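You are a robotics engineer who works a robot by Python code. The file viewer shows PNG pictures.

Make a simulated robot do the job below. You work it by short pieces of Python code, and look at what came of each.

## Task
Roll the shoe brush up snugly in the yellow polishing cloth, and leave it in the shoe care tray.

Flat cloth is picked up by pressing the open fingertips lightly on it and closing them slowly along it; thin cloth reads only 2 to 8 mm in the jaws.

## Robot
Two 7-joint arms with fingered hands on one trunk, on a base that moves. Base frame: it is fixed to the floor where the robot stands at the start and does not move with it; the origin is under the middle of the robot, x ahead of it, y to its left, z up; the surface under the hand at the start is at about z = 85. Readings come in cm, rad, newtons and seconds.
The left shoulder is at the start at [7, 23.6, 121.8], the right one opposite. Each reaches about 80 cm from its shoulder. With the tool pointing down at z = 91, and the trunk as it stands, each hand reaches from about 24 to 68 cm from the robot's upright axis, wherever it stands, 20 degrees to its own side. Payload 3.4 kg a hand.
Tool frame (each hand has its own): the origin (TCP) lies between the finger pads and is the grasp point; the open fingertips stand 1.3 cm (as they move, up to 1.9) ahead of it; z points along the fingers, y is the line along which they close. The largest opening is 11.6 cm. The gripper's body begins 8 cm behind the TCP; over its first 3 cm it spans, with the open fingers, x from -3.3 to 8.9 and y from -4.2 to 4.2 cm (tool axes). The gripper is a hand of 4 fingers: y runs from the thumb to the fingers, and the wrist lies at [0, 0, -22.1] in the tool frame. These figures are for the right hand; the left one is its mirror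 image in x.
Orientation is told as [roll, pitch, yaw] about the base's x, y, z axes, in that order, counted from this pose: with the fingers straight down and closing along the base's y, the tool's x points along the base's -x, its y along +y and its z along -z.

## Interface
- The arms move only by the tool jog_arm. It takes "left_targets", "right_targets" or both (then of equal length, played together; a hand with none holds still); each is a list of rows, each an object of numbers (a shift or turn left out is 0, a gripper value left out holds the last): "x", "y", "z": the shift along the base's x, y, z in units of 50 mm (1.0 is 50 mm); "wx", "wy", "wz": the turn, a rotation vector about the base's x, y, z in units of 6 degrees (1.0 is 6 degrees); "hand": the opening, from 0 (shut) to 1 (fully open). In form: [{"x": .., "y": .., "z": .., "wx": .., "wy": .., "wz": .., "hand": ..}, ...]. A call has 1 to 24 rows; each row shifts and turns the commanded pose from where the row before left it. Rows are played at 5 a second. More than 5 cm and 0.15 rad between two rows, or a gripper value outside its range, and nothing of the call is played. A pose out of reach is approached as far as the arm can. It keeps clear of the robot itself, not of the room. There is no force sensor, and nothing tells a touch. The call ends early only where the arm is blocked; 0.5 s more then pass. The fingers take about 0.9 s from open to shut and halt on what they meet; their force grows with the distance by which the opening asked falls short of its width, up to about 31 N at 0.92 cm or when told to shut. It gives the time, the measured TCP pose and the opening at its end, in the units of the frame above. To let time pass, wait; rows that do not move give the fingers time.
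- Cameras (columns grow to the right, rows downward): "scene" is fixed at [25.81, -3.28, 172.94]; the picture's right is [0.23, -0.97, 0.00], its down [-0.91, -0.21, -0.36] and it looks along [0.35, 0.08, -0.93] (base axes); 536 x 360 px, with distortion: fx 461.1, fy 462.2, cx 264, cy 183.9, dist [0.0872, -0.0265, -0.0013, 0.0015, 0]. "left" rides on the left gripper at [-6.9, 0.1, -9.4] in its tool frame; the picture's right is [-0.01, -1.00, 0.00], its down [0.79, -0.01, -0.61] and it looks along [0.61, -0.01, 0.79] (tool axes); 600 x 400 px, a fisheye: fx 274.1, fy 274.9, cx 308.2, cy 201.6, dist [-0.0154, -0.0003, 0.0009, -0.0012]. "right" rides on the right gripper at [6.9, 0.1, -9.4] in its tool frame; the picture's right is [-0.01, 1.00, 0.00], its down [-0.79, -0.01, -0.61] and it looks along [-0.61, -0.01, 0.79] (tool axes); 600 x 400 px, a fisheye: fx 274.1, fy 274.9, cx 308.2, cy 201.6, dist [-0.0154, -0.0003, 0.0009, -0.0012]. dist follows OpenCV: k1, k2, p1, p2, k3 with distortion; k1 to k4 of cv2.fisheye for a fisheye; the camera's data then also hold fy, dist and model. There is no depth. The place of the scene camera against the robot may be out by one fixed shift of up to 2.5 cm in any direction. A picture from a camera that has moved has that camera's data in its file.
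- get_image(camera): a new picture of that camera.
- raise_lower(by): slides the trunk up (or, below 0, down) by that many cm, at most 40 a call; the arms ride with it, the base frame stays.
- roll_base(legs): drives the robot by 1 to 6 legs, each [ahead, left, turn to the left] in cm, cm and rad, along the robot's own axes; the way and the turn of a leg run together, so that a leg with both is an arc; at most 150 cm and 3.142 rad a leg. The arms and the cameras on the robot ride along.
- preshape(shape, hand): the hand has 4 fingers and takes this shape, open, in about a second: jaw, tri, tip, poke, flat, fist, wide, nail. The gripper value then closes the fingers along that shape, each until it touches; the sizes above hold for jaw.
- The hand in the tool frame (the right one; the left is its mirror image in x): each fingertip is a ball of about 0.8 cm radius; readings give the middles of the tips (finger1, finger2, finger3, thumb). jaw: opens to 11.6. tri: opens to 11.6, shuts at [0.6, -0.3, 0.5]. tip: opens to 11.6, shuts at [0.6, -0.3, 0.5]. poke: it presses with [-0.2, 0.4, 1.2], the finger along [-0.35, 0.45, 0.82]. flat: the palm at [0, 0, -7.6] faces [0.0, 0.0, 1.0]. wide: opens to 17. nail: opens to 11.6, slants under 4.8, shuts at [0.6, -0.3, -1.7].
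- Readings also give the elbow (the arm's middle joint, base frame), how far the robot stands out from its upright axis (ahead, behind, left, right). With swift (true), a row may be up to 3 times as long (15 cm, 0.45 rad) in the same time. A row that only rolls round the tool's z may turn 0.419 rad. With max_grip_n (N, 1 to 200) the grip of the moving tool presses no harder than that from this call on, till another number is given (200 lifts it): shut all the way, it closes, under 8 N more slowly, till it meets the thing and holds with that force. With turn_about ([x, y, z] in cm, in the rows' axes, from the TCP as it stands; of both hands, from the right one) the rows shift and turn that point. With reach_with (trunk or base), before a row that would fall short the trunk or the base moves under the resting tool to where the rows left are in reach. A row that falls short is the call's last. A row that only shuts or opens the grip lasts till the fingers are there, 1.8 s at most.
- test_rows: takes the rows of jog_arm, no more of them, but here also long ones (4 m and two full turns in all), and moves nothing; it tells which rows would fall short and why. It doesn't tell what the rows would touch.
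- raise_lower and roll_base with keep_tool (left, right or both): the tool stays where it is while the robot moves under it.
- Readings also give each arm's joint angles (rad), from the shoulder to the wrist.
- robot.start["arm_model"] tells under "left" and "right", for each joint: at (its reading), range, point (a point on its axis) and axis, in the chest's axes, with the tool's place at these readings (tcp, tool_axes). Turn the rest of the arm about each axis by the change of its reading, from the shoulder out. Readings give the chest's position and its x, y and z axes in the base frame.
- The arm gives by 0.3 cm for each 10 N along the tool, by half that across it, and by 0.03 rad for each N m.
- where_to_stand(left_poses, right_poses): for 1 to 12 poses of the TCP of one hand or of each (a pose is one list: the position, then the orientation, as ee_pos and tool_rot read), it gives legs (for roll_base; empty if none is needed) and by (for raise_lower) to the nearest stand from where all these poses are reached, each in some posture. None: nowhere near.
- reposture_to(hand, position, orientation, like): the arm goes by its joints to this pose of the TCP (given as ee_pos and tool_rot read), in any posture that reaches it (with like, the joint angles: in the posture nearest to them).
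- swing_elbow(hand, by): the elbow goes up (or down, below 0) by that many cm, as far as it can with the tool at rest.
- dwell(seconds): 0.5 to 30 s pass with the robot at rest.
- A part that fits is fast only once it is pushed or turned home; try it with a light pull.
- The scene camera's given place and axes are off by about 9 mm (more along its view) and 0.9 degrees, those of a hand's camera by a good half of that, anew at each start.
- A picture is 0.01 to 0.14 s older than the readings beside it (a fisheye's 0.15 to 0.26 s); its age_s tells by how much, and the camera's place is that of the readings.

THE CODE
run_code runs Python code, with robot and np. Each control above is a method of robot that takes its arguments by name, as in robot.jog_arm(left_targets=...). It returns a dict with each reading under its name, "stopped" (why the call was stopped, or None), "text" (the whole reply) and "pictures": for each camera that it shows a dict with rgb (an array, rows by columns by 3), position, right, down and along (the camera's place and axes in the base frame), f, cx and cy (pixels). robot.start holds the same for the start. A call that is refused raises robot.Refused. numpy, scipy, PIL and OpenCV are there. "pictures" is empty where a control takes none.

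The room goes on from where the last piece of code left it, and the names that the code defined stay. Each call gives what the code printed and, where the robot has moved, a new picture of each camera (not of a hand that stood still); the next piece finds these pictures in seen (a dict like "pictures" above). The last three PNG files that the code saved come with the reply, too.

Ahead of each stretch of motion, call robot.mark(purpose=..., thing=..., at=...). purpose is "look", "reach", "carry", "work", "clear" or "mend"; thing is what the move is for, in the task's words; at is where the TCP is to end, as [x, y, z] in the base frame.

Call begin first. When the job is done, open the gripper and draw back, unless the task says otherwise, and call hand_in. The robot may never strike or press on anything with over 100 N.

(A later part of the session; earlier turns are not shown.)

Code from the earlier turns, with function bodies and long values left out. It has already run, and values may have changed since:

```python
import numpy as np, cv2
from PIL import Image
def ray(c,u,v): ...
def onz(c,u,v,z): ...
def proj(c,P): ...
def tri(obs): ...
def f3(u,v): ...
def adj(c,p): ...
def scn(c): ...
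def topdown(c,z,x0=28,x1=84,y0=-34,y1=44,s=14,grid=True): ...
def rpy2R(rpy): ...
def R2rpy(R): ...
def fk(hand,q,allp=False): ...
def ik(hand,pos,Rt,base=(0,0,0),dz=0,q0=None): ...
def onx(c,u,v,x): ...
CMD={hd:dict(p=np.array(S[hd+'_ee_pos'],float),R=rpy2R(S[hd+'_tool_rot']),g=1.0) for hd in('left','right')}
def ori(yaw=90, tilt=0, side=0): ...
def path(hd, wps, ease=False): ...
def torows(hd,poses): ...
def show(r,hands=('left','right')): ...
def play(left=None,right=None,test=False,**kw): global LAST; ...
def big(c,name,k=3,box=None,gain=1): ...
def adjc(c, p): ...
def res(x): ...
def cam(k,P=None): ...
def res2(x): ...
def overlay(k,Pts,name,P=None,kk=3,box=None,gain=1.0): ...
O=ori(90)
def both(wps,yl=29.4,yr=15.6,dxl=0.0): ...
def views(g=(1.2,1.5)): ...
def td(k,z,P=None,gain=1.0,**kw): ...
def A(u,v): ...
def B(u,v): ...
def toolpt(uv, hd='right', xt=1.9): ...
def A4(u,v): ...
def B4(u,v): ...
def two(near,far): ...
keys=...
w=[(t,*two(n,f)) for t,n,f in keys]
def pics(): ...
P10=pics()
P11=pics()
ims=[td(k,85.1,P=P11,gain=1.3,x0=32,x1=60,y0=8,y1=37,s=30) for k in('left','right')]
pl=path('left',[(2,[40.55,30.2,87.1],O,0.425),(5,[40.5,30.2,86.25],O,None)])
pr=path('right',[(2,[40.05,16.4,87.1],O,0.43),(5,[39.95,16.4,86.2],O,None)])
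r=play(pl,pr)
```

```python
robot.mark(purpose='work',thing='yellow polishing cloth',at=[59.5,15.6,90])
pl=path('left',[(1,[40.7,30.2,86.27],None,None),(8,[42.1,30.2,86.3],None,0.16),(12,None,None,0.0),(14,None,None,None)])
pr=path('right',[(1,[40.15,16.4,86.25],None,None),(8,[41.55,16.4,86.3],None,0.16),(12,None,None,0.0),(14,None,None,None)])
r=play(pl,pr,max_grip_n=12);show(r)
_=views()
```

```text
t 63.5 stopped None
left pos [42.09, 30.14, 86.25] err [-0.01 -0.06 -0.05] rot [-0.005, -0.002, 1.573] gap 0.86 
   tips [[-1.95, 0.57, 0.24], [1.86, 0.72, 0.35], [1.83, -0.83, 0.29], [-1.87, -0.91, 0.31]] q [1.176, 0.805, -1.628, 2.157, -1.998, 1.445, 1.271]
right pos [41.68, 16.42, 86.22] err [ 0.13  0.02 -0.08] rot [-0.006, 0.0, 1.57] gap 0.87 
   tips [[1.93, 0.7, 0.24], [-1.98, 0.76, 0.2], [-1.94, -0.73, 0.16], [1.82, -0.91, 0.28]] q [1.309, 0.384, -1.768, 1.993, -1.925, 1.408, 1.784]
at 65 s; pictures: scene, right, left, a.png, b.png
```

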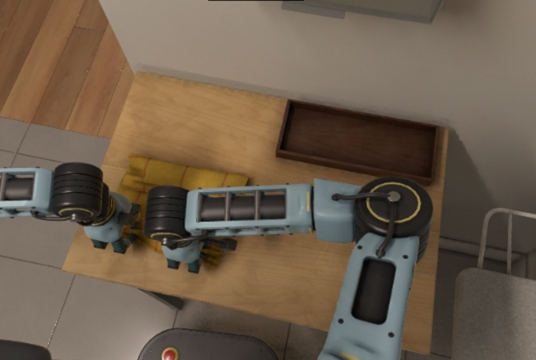

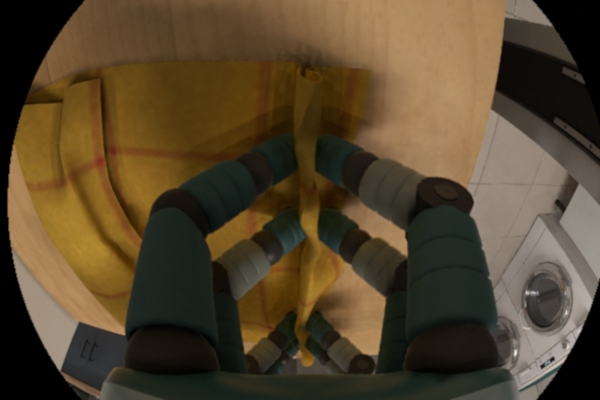

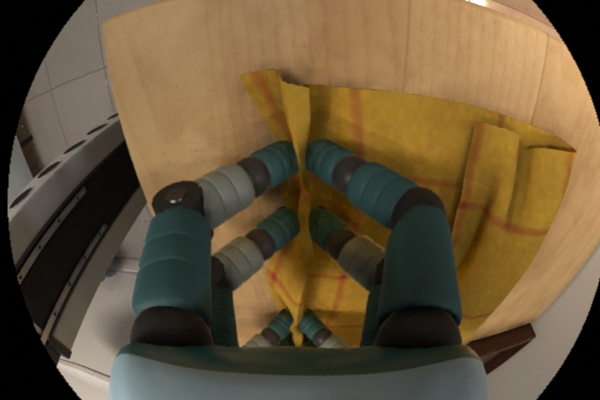

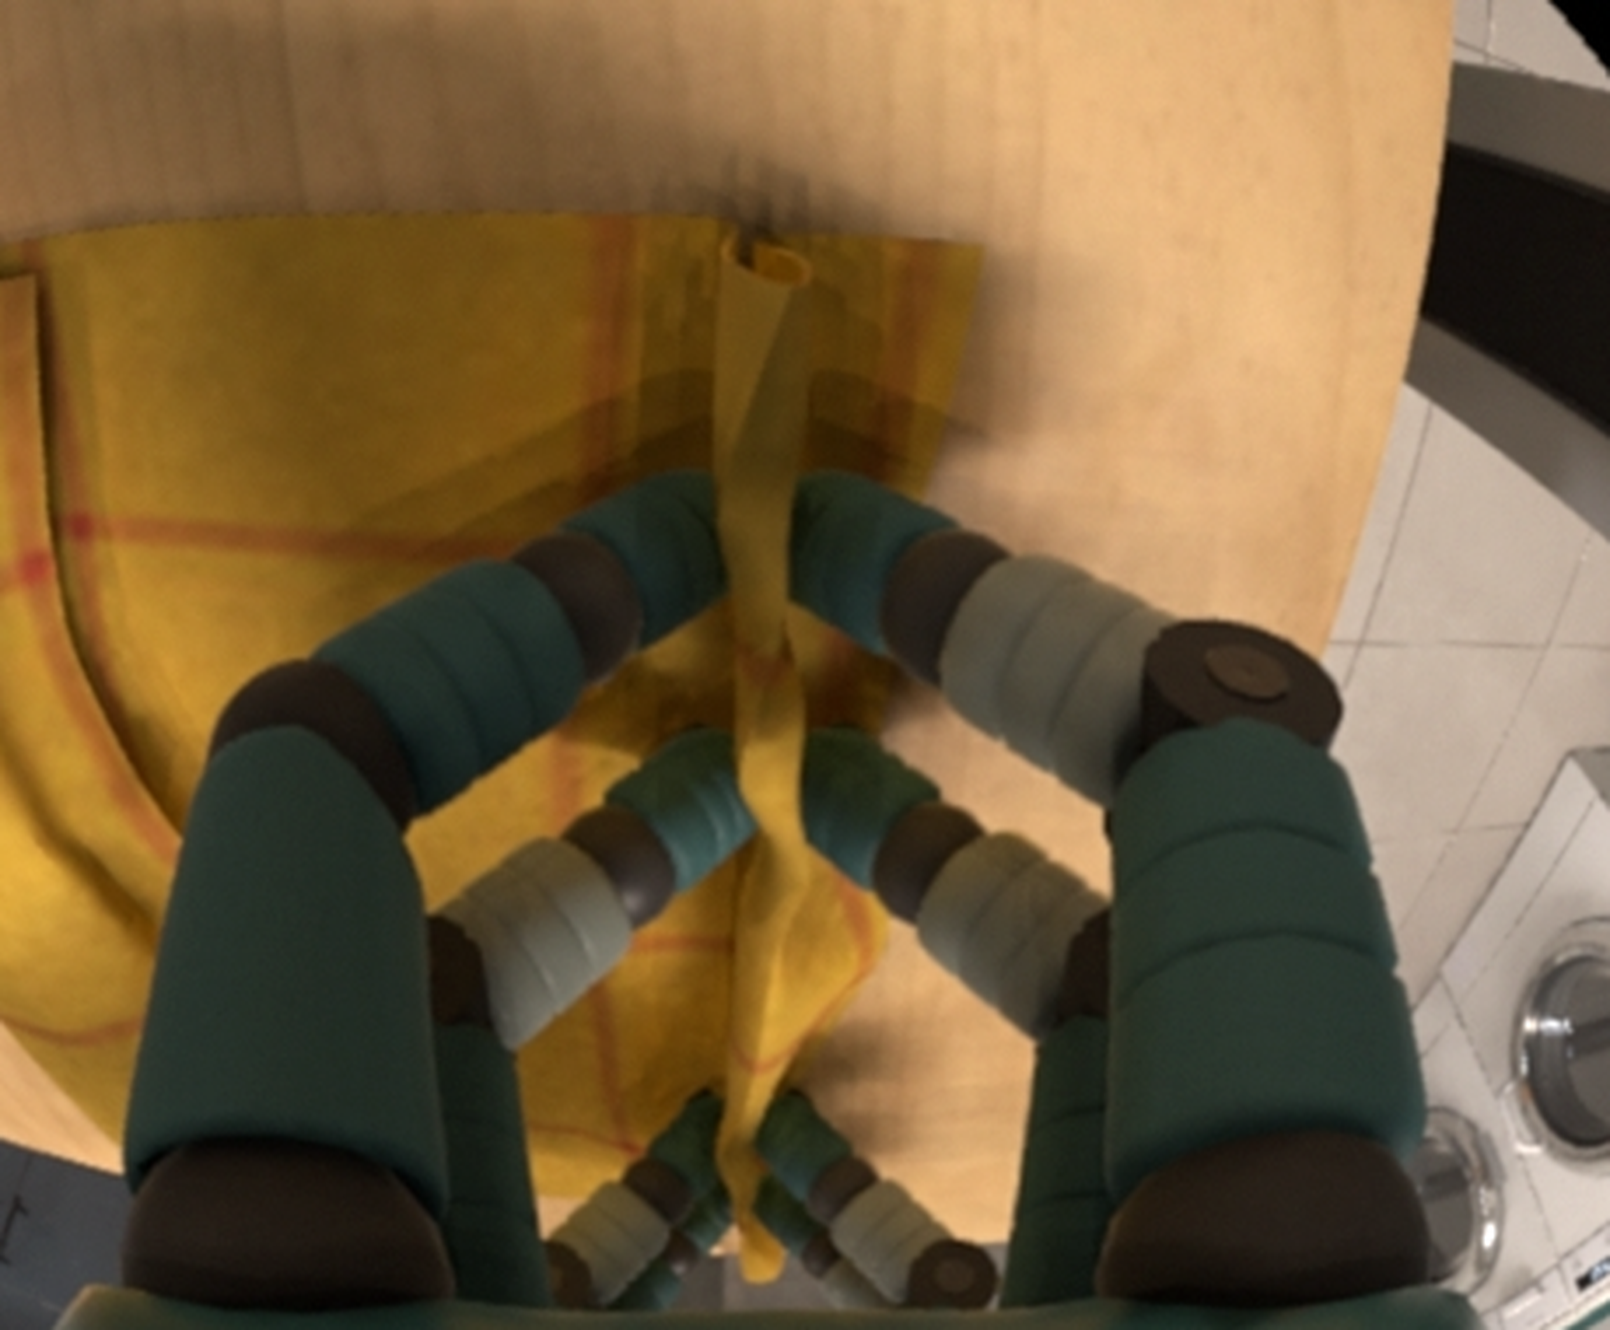

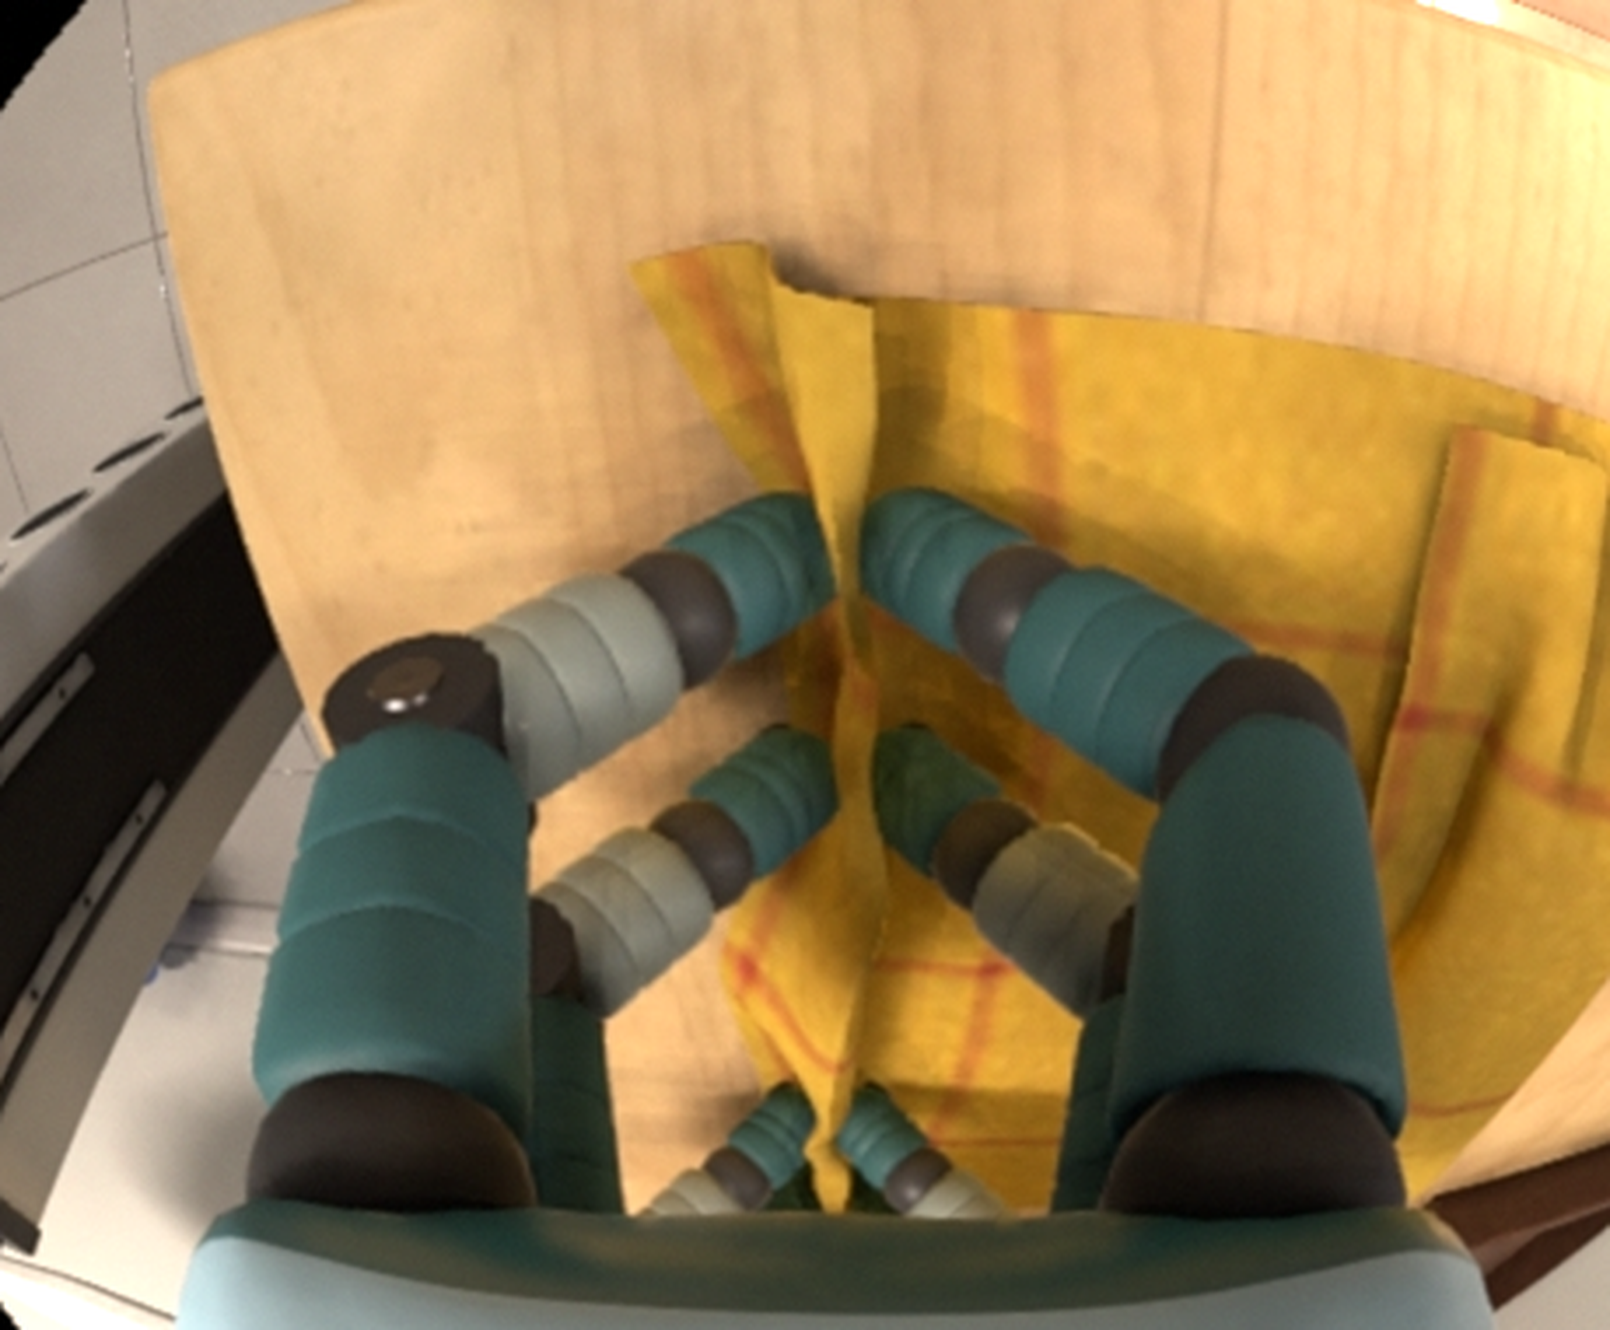

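```python
arc=[(3,43.2,89.9),(6,45.8,93.5),(9,49.2,95.6),(12,52.4,96.3),(15,55.7,95.4),(18,57.8,93.4),(21,58.8,91.3)]
pl=path('left',[(t,[x,30.2-0.7*min(1,t/12),z],O,None) for t,x,z in arc])
pr=path('right',[(t,[x-0.4+0.6*t/21,16.4-0.9*min(1,t/12),z+0.15],O,None) for t,x,z in arc])
r=play(pl,pr);show(r)
P12=pics()
big(P12['right'],'a.png',3.5,(90,0,550,380),1.3);big(P12['left'],'b.png',3.5,(60,0,520,380),1.4)
Image.fromarray(td('scene',87,P=P12,gain=1.4,x0=42,x1=68,y0=6,y1=40,s=32)).save('c.png')
```

```text
t 73.1 stopped None
left pos [58.83, 29.41, 91.1] err [ 0.03 -0.09 -0.2 ] rot [0.002, 0.001, 1.571] gap 0.8 
   tips [[-1.95, 0.57, 0.24], [1.86, 0.72, 0.35], [1.83, -0.83, 0.29], [-1.85, -0.91, 0.35]] q [1.319, 0.475, -1.484, 1.47, -1.794, 1.518, 0.873]
right pos [59.21, 15.66, 91.37] err [ 0.21  0.16 -0.08] rot [-0.004, 0.0, 1.57] gap 0.8 
   tips [[1.93, 0.7, 0.24], [-1.98, 0.76, 0.2], [-1.93, -0.77, 0.18], [1.82, -0.91, 0.28]] q [1.408, 0.335, -1.604, 1.429, -1.716, 1.459, 1.225]
at 75 s; pictures: scene, right, left, a.png, b.png, c.png
```

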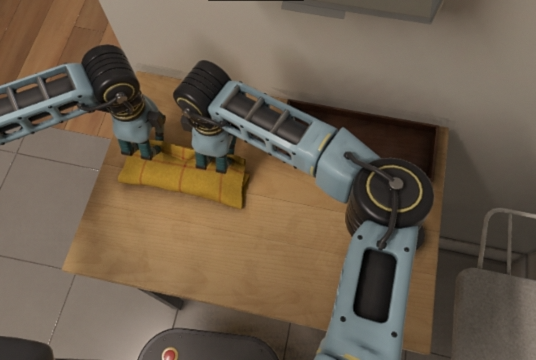

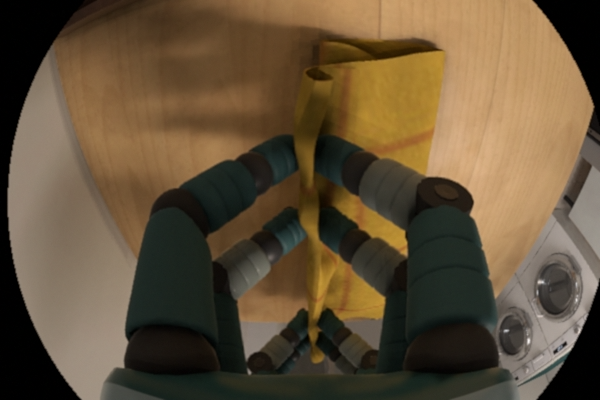

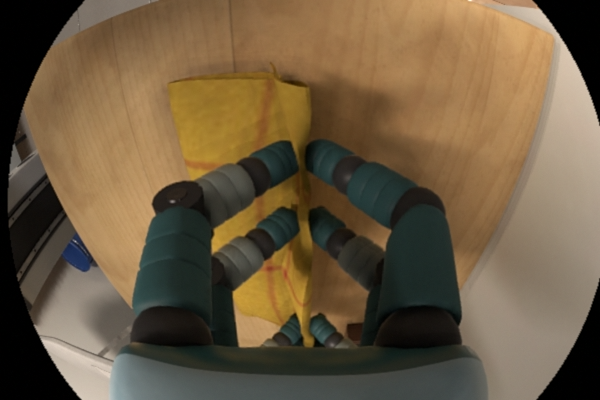

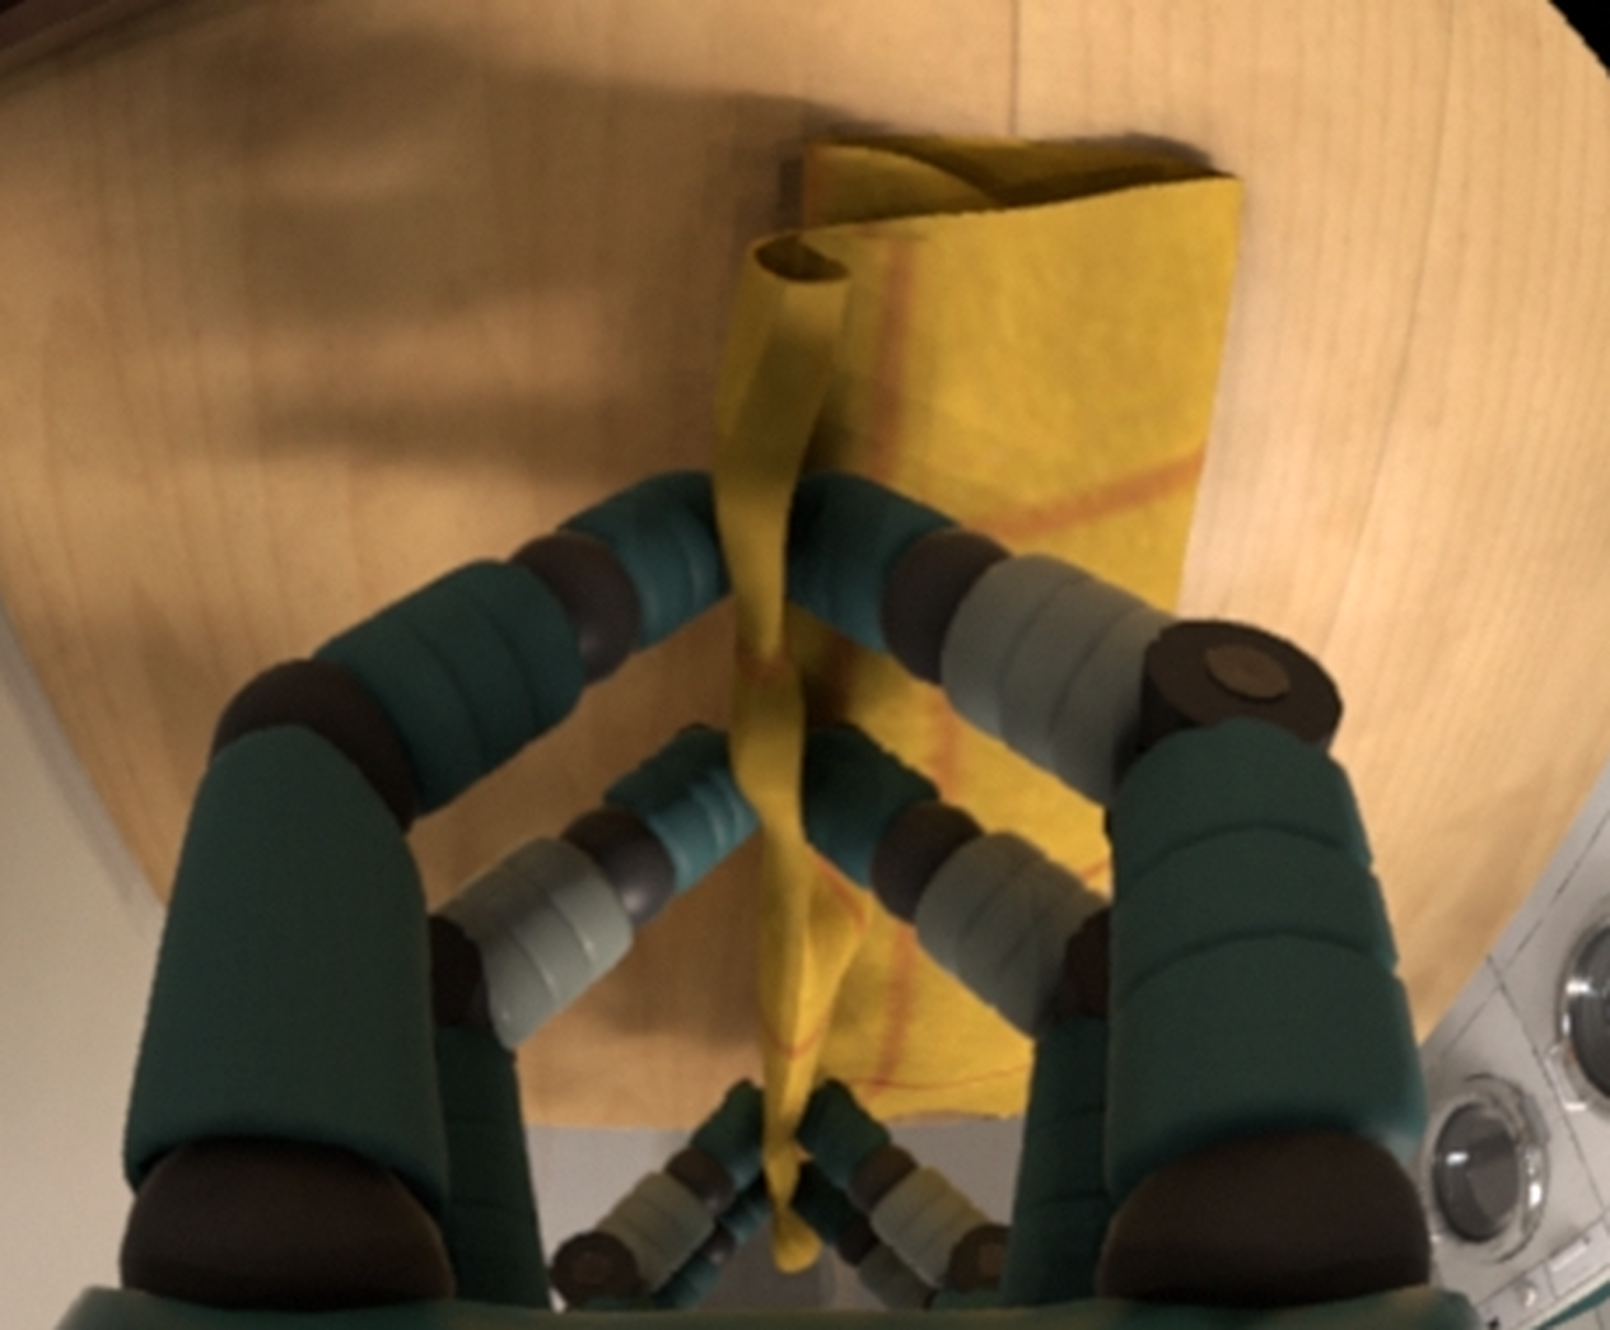

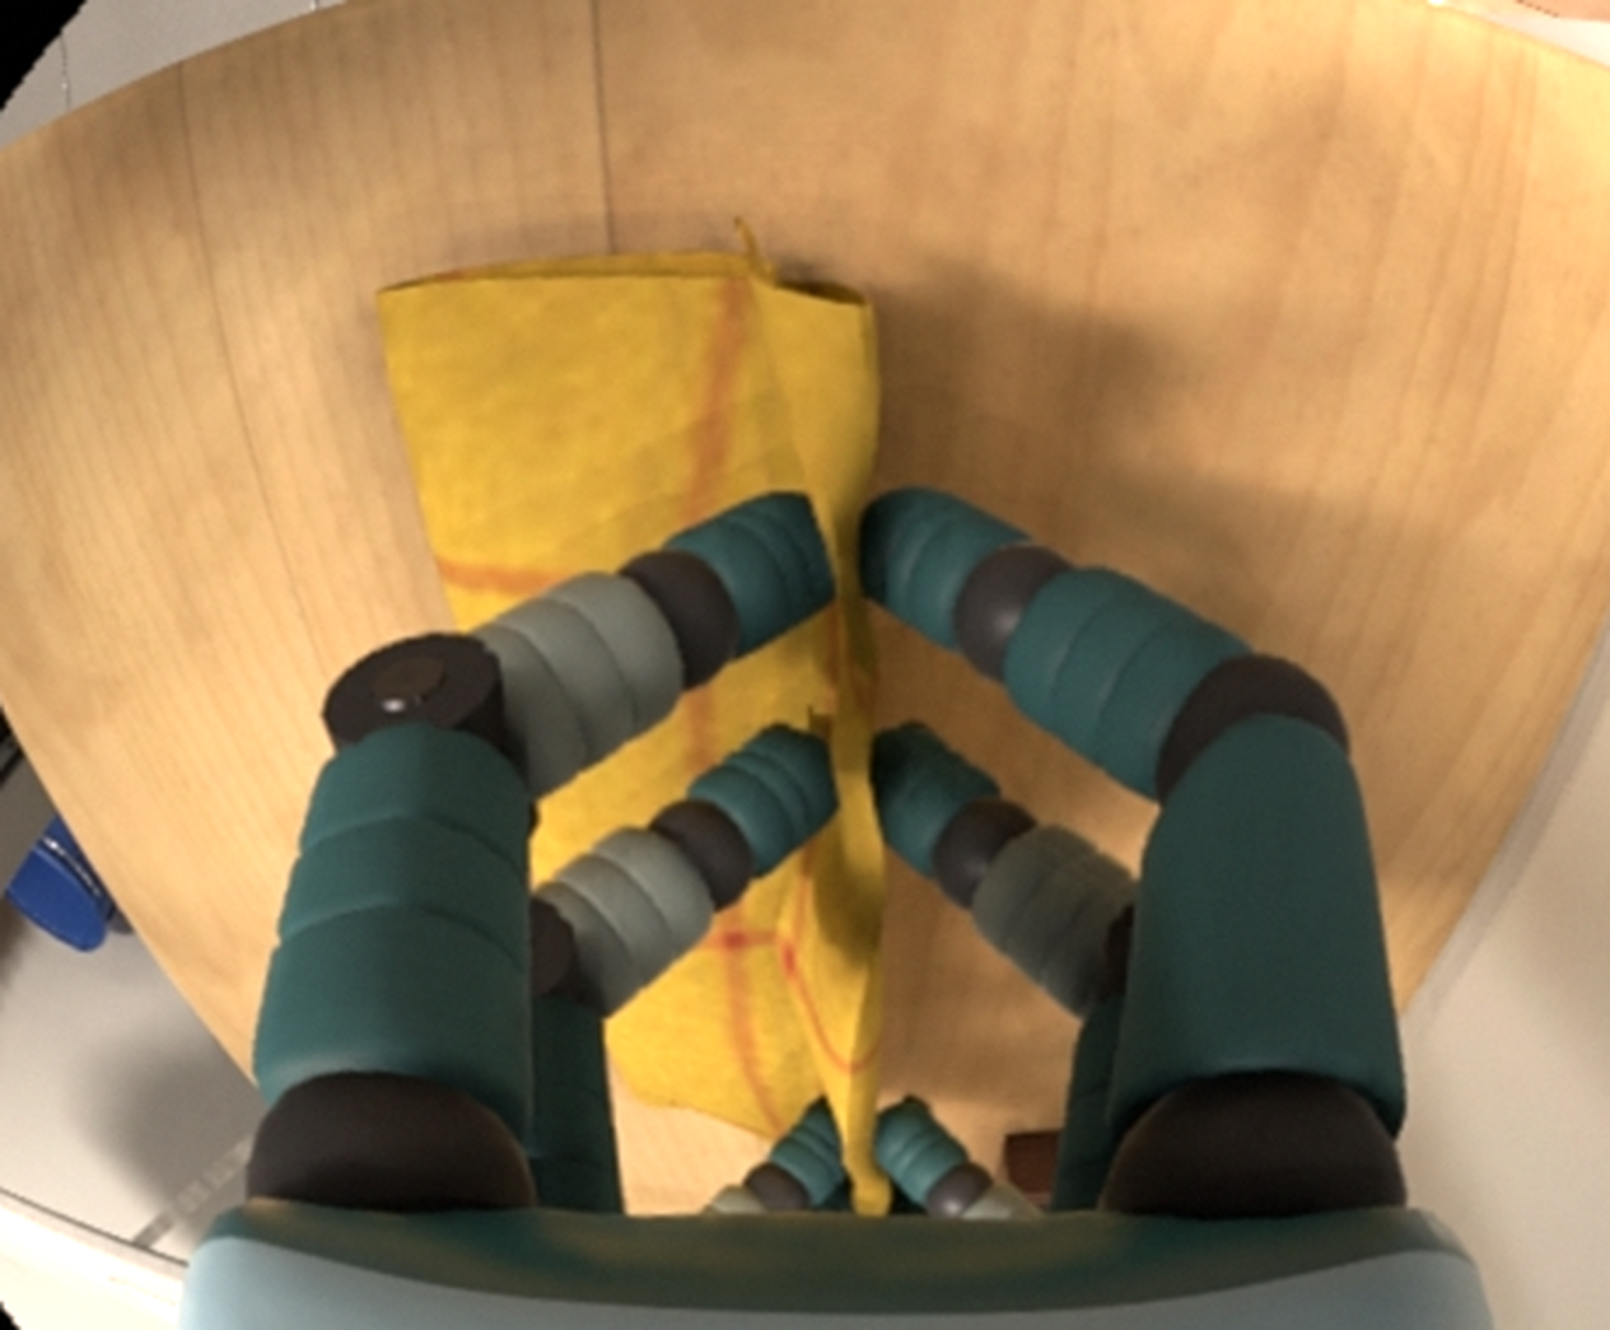

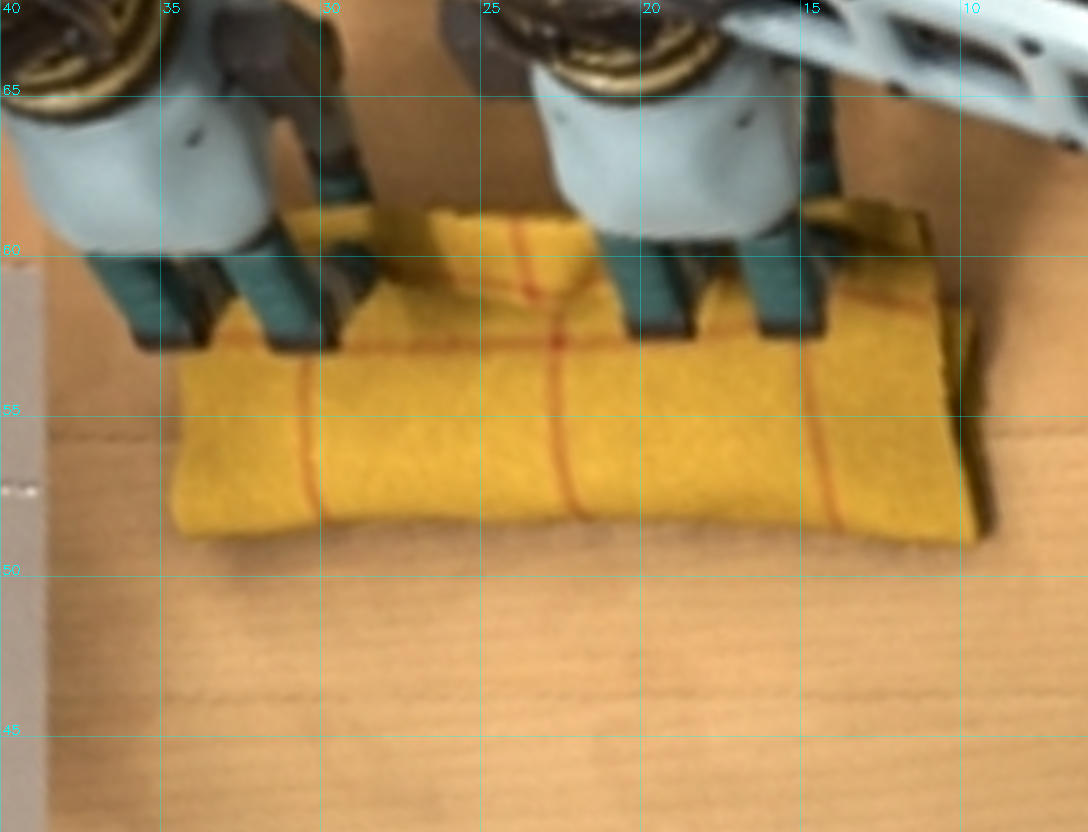

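```python
pl=path('left',[(3,[59.7,29.6,90.2],O,None),(7,[60.4,29.6,88.6],O,None)])
pr=path('right',[(3,[59.9,15.4,90.3],O,None),(7,[60.6,15.4,88.6],O,None)])
r=play(pl,pr);show(r)
P13=pics()
big(P13['right'],'a.png',3.5,(90,0,550,380),1.3);big(P13['left'],'b.png',3.5,(60,0,520,380),1.4)
Image.fromarray(td('scene',87,P=P13,gain=1.4,x0=42,x1=68,y0=6,y1=40,s=32)).save('c.png')
```

```text
t 80.9 stopped None
left pos [60.39, 29.58, 88.45] err [-0.01 -0.02 -0.15] rot [0.0, 0.001, 1.571] gap 0.8 
   tips [[-1.95, 0.57, 0.24], [1.86, 0.72, 0.35], [1.83, -0.83, 0.29], [-1.85, -0.91, 0.35]] q [1.288, 0.421, -1.503, 1.347, -1.817, 1.464, 0.812]
right pos [60.75, 15.38, 88.39] err [ 0.15 -0.02 -0.21] rot [-0.004, -0.002, 1.57] gap 0.8 
   tips [[1.93, 0.7, 0.24], [-1.98, 0.76, 0.2], [-1.93, -0.77, 0.18], [1.82, -0.91, 0.28]] q [1.365, 0.297, -1.623, 1.314, -1.74, 1.407, 1.157]
at 83 s; pictures: scene, right, left, a.png, b.png, c.png
```

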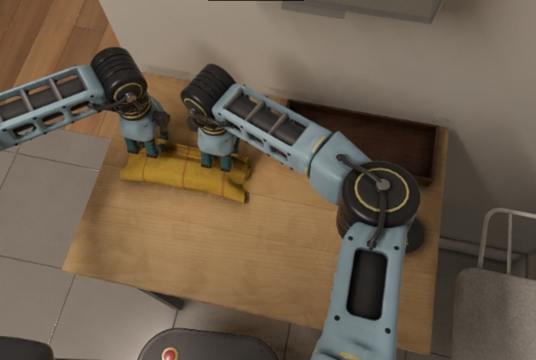

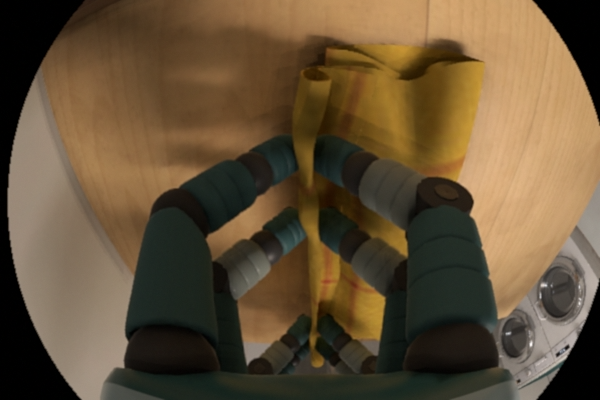

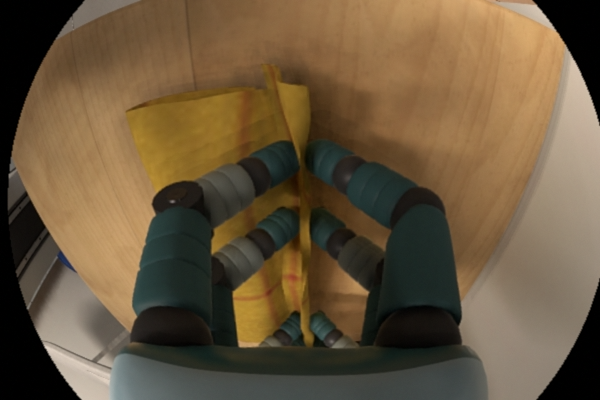

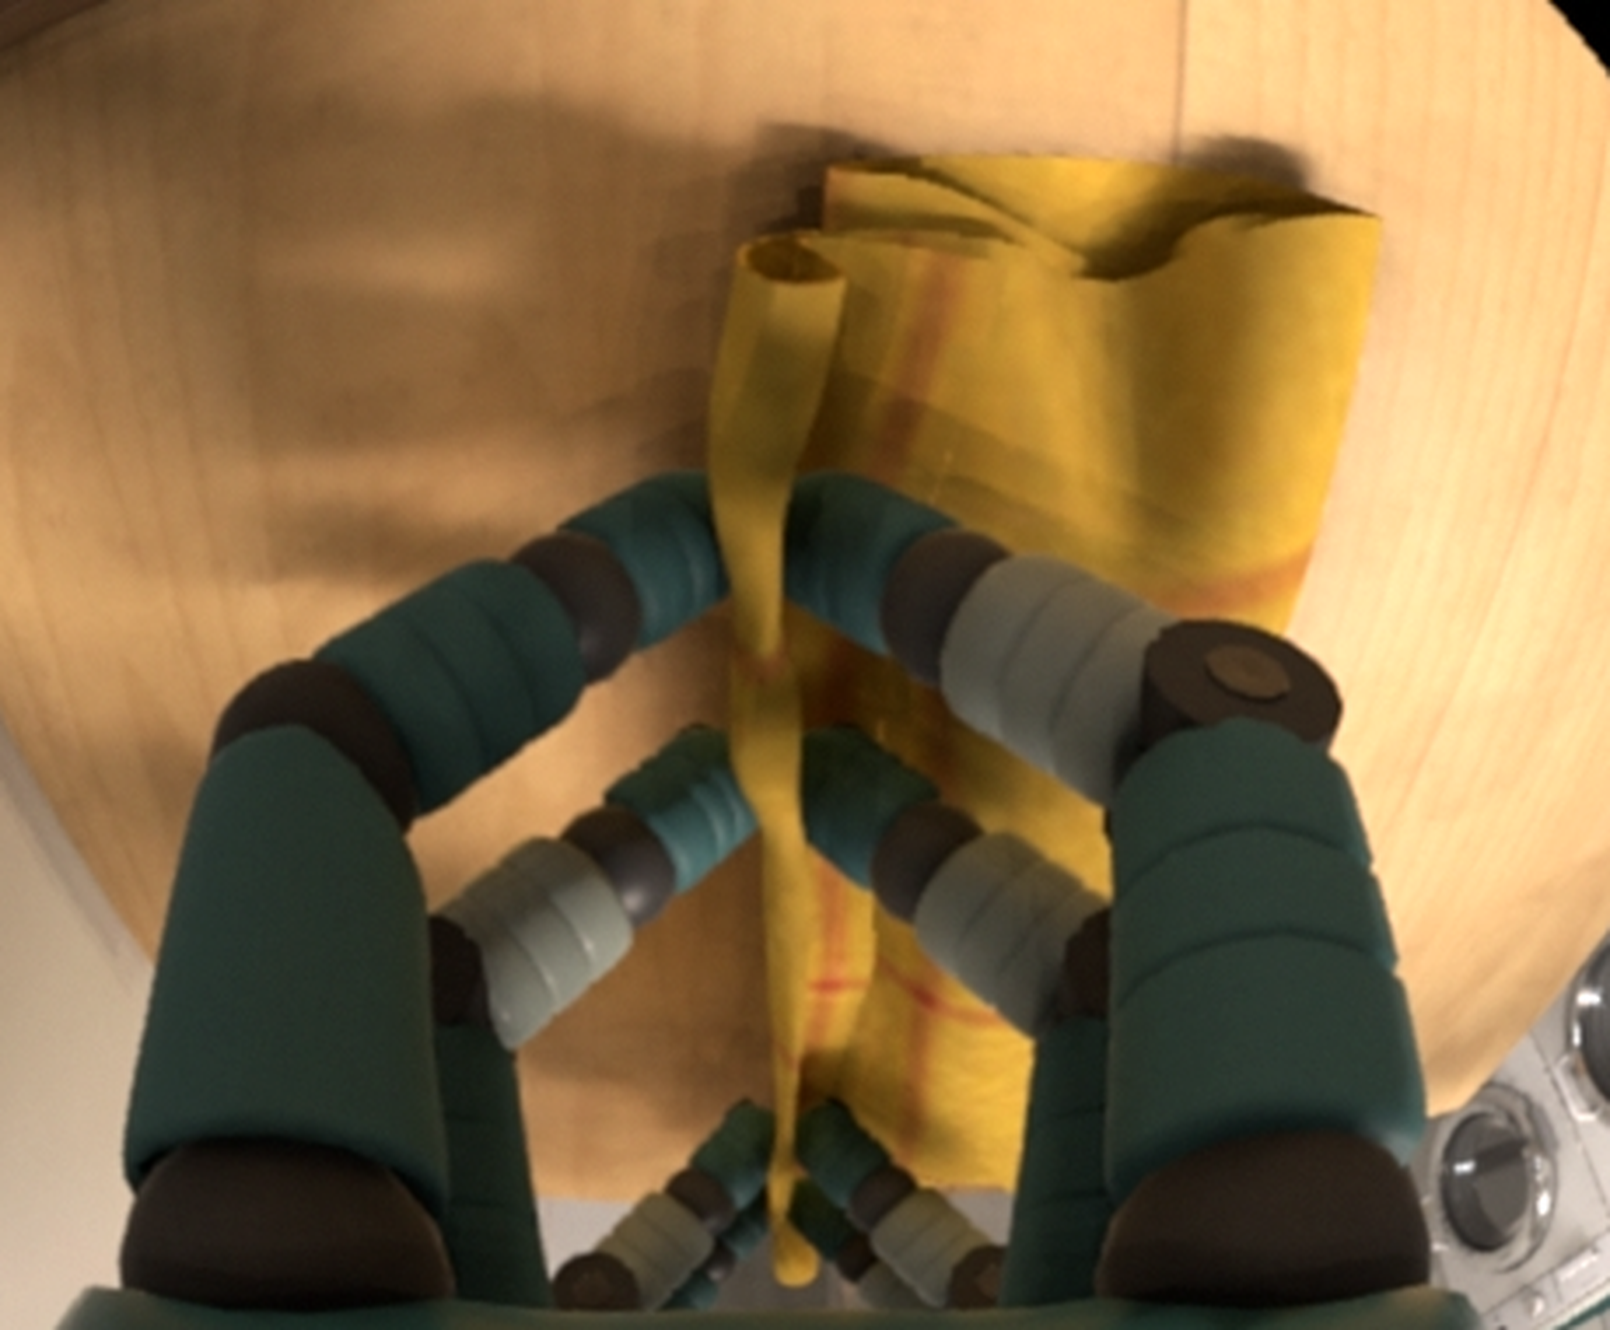

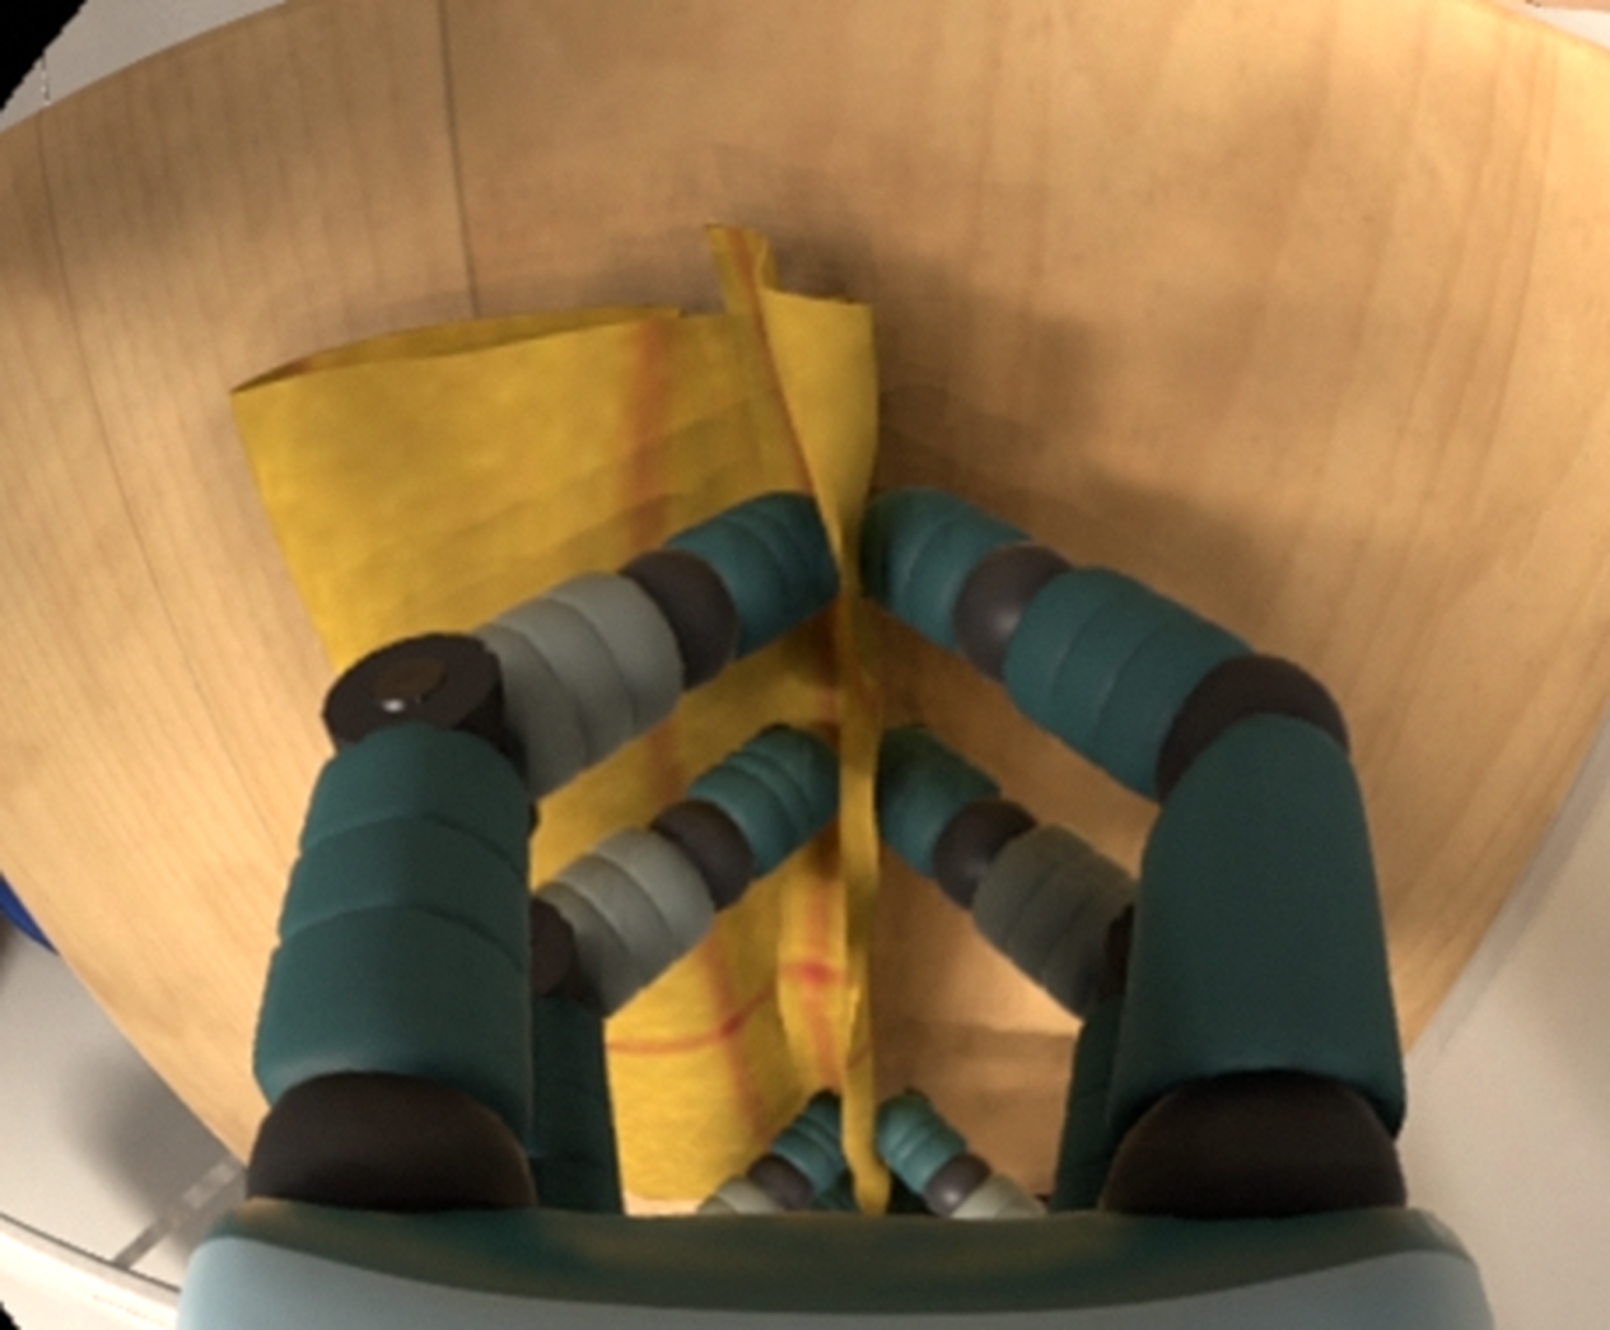

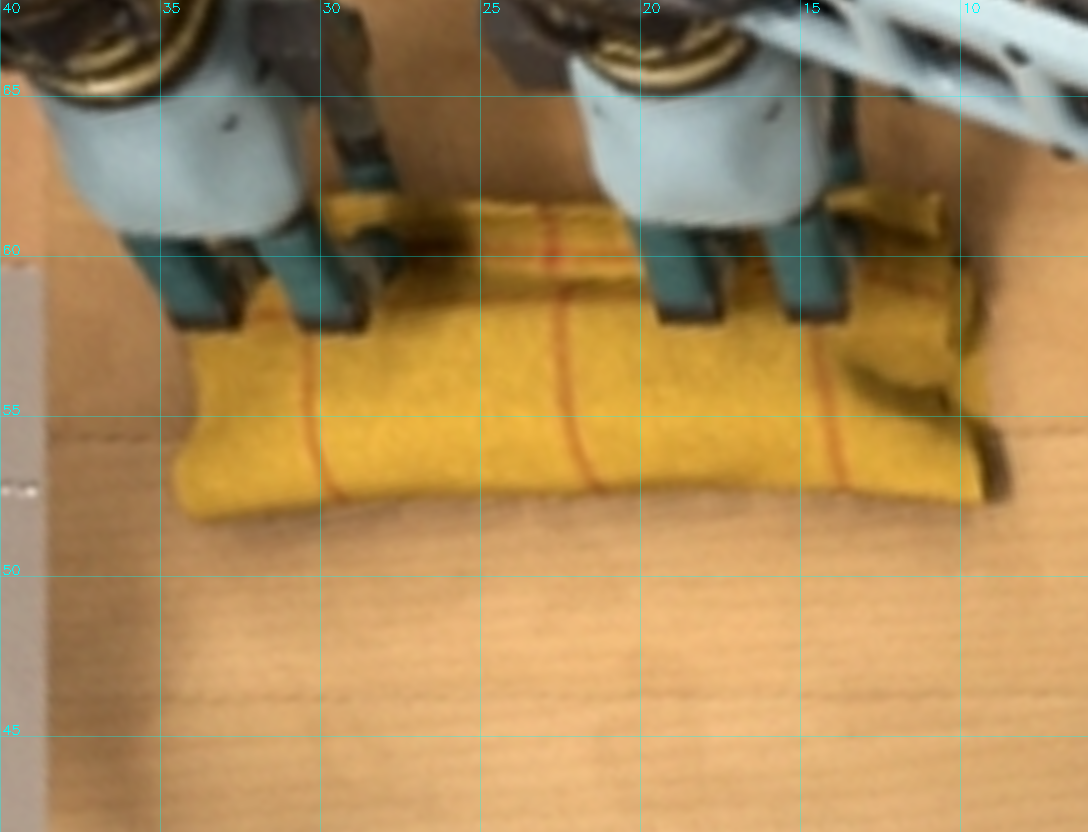

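```python
cr,cl,cs=cam('right',P13),cam('left',P13),cam('scene',P13)
print('c1',tri([(cr,*A(925,998)),(cl,*B(731,1027))]))
print('c0',tri([(cr,*A(826,987)),(cl,*B(815,972))]))
print('right end near fold',tri([(cr,*A(1381,215)),(cs,*proj(cs,[52.4,9.3,87])[0])]))
print('right end far fold',tri([(cr,*A(830,167)),(cs,*proj(cs,[59.3,9.7,87])[0])]))
print('left end near fold',tri([(cl,*B(232,392)),(cs,*proj(cs,[52.4,34.4,87])[0])]))
# centre line seen by both hands
for uv in [(960,1012),(1000,1022)]:
    o,d=ray(cr,*A(*uv));print(uv,[o+d*(y-o[1])/d[1] for y in(21.6,22.0)])
for uv in [(690,1042),(650,1048),(612,1047)]:
    o,d=ray(cl,*B(*uv));print(uv,[o+d*(y-o[1])/d[1] for y in(21.6,22.0)])
cr2,cl2=cam('right',P12),cam('left',P12)
big(P13['scene'],'a.png',9,(110,130,270,215),1.4)
```

```text
c1 (array([58.2 , 21.85, 88.66]), [0.08, 0.08])
c0 (array([59.79, 22.58, 87.86]), [0.06, 0.06])
right end near fold (array([52.56,  9.36, 86.51]), [0.01, 0.01])
right end far fold (array([59.81,  9.78, 85.75]), [0.08, 0.08])
left end near fold (array([52.21, 34.02, 87.72]), [0.09, 0.09])
(960, 1012) [array([57.62, 21.6 , 89.16]), array([57.53, 22.  , 88.9 ])]
(1000, 1022) [array([56.98, 21.6 , 89.41]), array([56.87, 22.  , 89.15])]
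(690, 1042) [array([57.48, 21.6 , 88.85]), array([57.57, 22.  , 89.1 ])]
(650, 1048) [array([56.74, 21.6 , 89.02]), array([56.84, 22.  , 89.27])]
(612, 1047) [array([56.  , 21.6 , 89.05]), array([56.12, 22.  , 89.3 ])]
at 83 s; pictures: a.png
```

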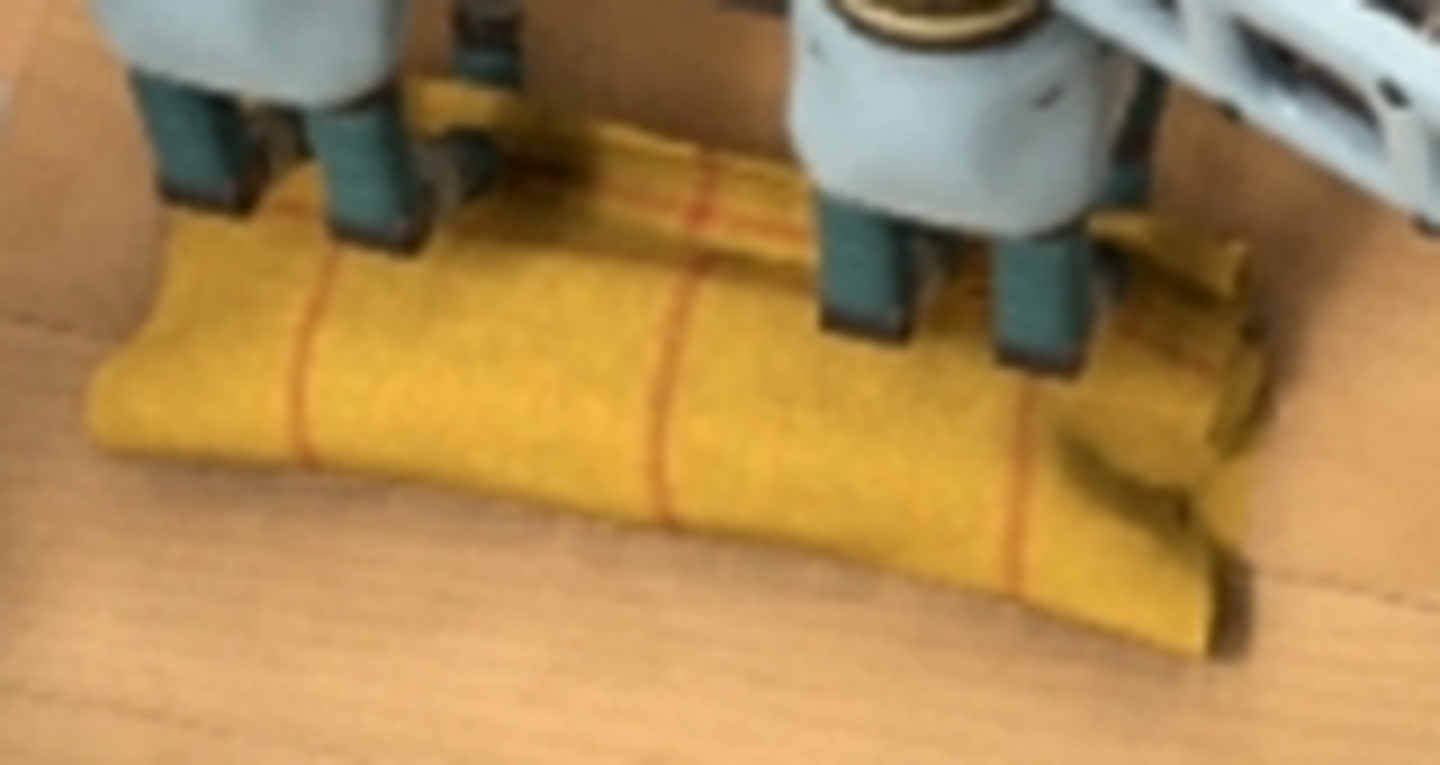

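```python
pl=path('left',[(1,[60.6,29.6,88.4],O,None),(4,[61.7,29.6,88.0],O,0.22),(8,[63.5,29.6,87.2],O,None),(11,[65.2,29.6,87.0],O,None),(16,[65.0,30.5,91.5],O,None)])
pr=path('right',[(1,[60.8,15.4,88.4],O,None),(4,[61.8,15.4,88.0],O,0.22),(8,[63.6,15.4,87.2],O,None),(11,[65.3,15.4,87.0],O,None),(16,[64.0,16.2,91.5],O,None)])
r=play(pl,pr);show(r)
P14=pics()
big(P14['right'],'a.png',3.5,(130,0,590,380),1.3);big(P14['left'],'b.png',3.5,(20,0,480,380),1.4)
Image.fromarray(td('scene',85.3,P=P14,gain=1.4,x0=46,x1=72,y0=6,y1=40,s=32)).save('c.png')
```

```text
t 90.0 stopped None
left pos [65.2, 30.42, 91.41] err [ 0.2  -0.08 -0.09] rot [0.0, 0.001, 1.571] gap 2.59 
   tips [[-1.9, 2.13, 0.52], [1.84, 2.13, 0.4], [1.94, -2.16, 0.46], [-1.76, -2.09, 0.59]] q [1.358, 0.297, -1.47, 1.066, -1.772, 1.503, 0.648]
right pos [63.96, 16.13, 91.46] err [-0.04 -0.07 -0.04] rot [-0.006, 0.0, 1.57] gap 2.7 
   tips [[1.88, 2.14, 0.34], [-1.88, 2.08, 0.5], [-1.93, -2.05, 0.46], [1.87, -2.07, 0.36]] q [1.414, 0.216, -1.587, 1.138, -1.696, 1.456, 1.051]
at 90 s; pictures: scene, right, left, a.png, b.png, c.png
```

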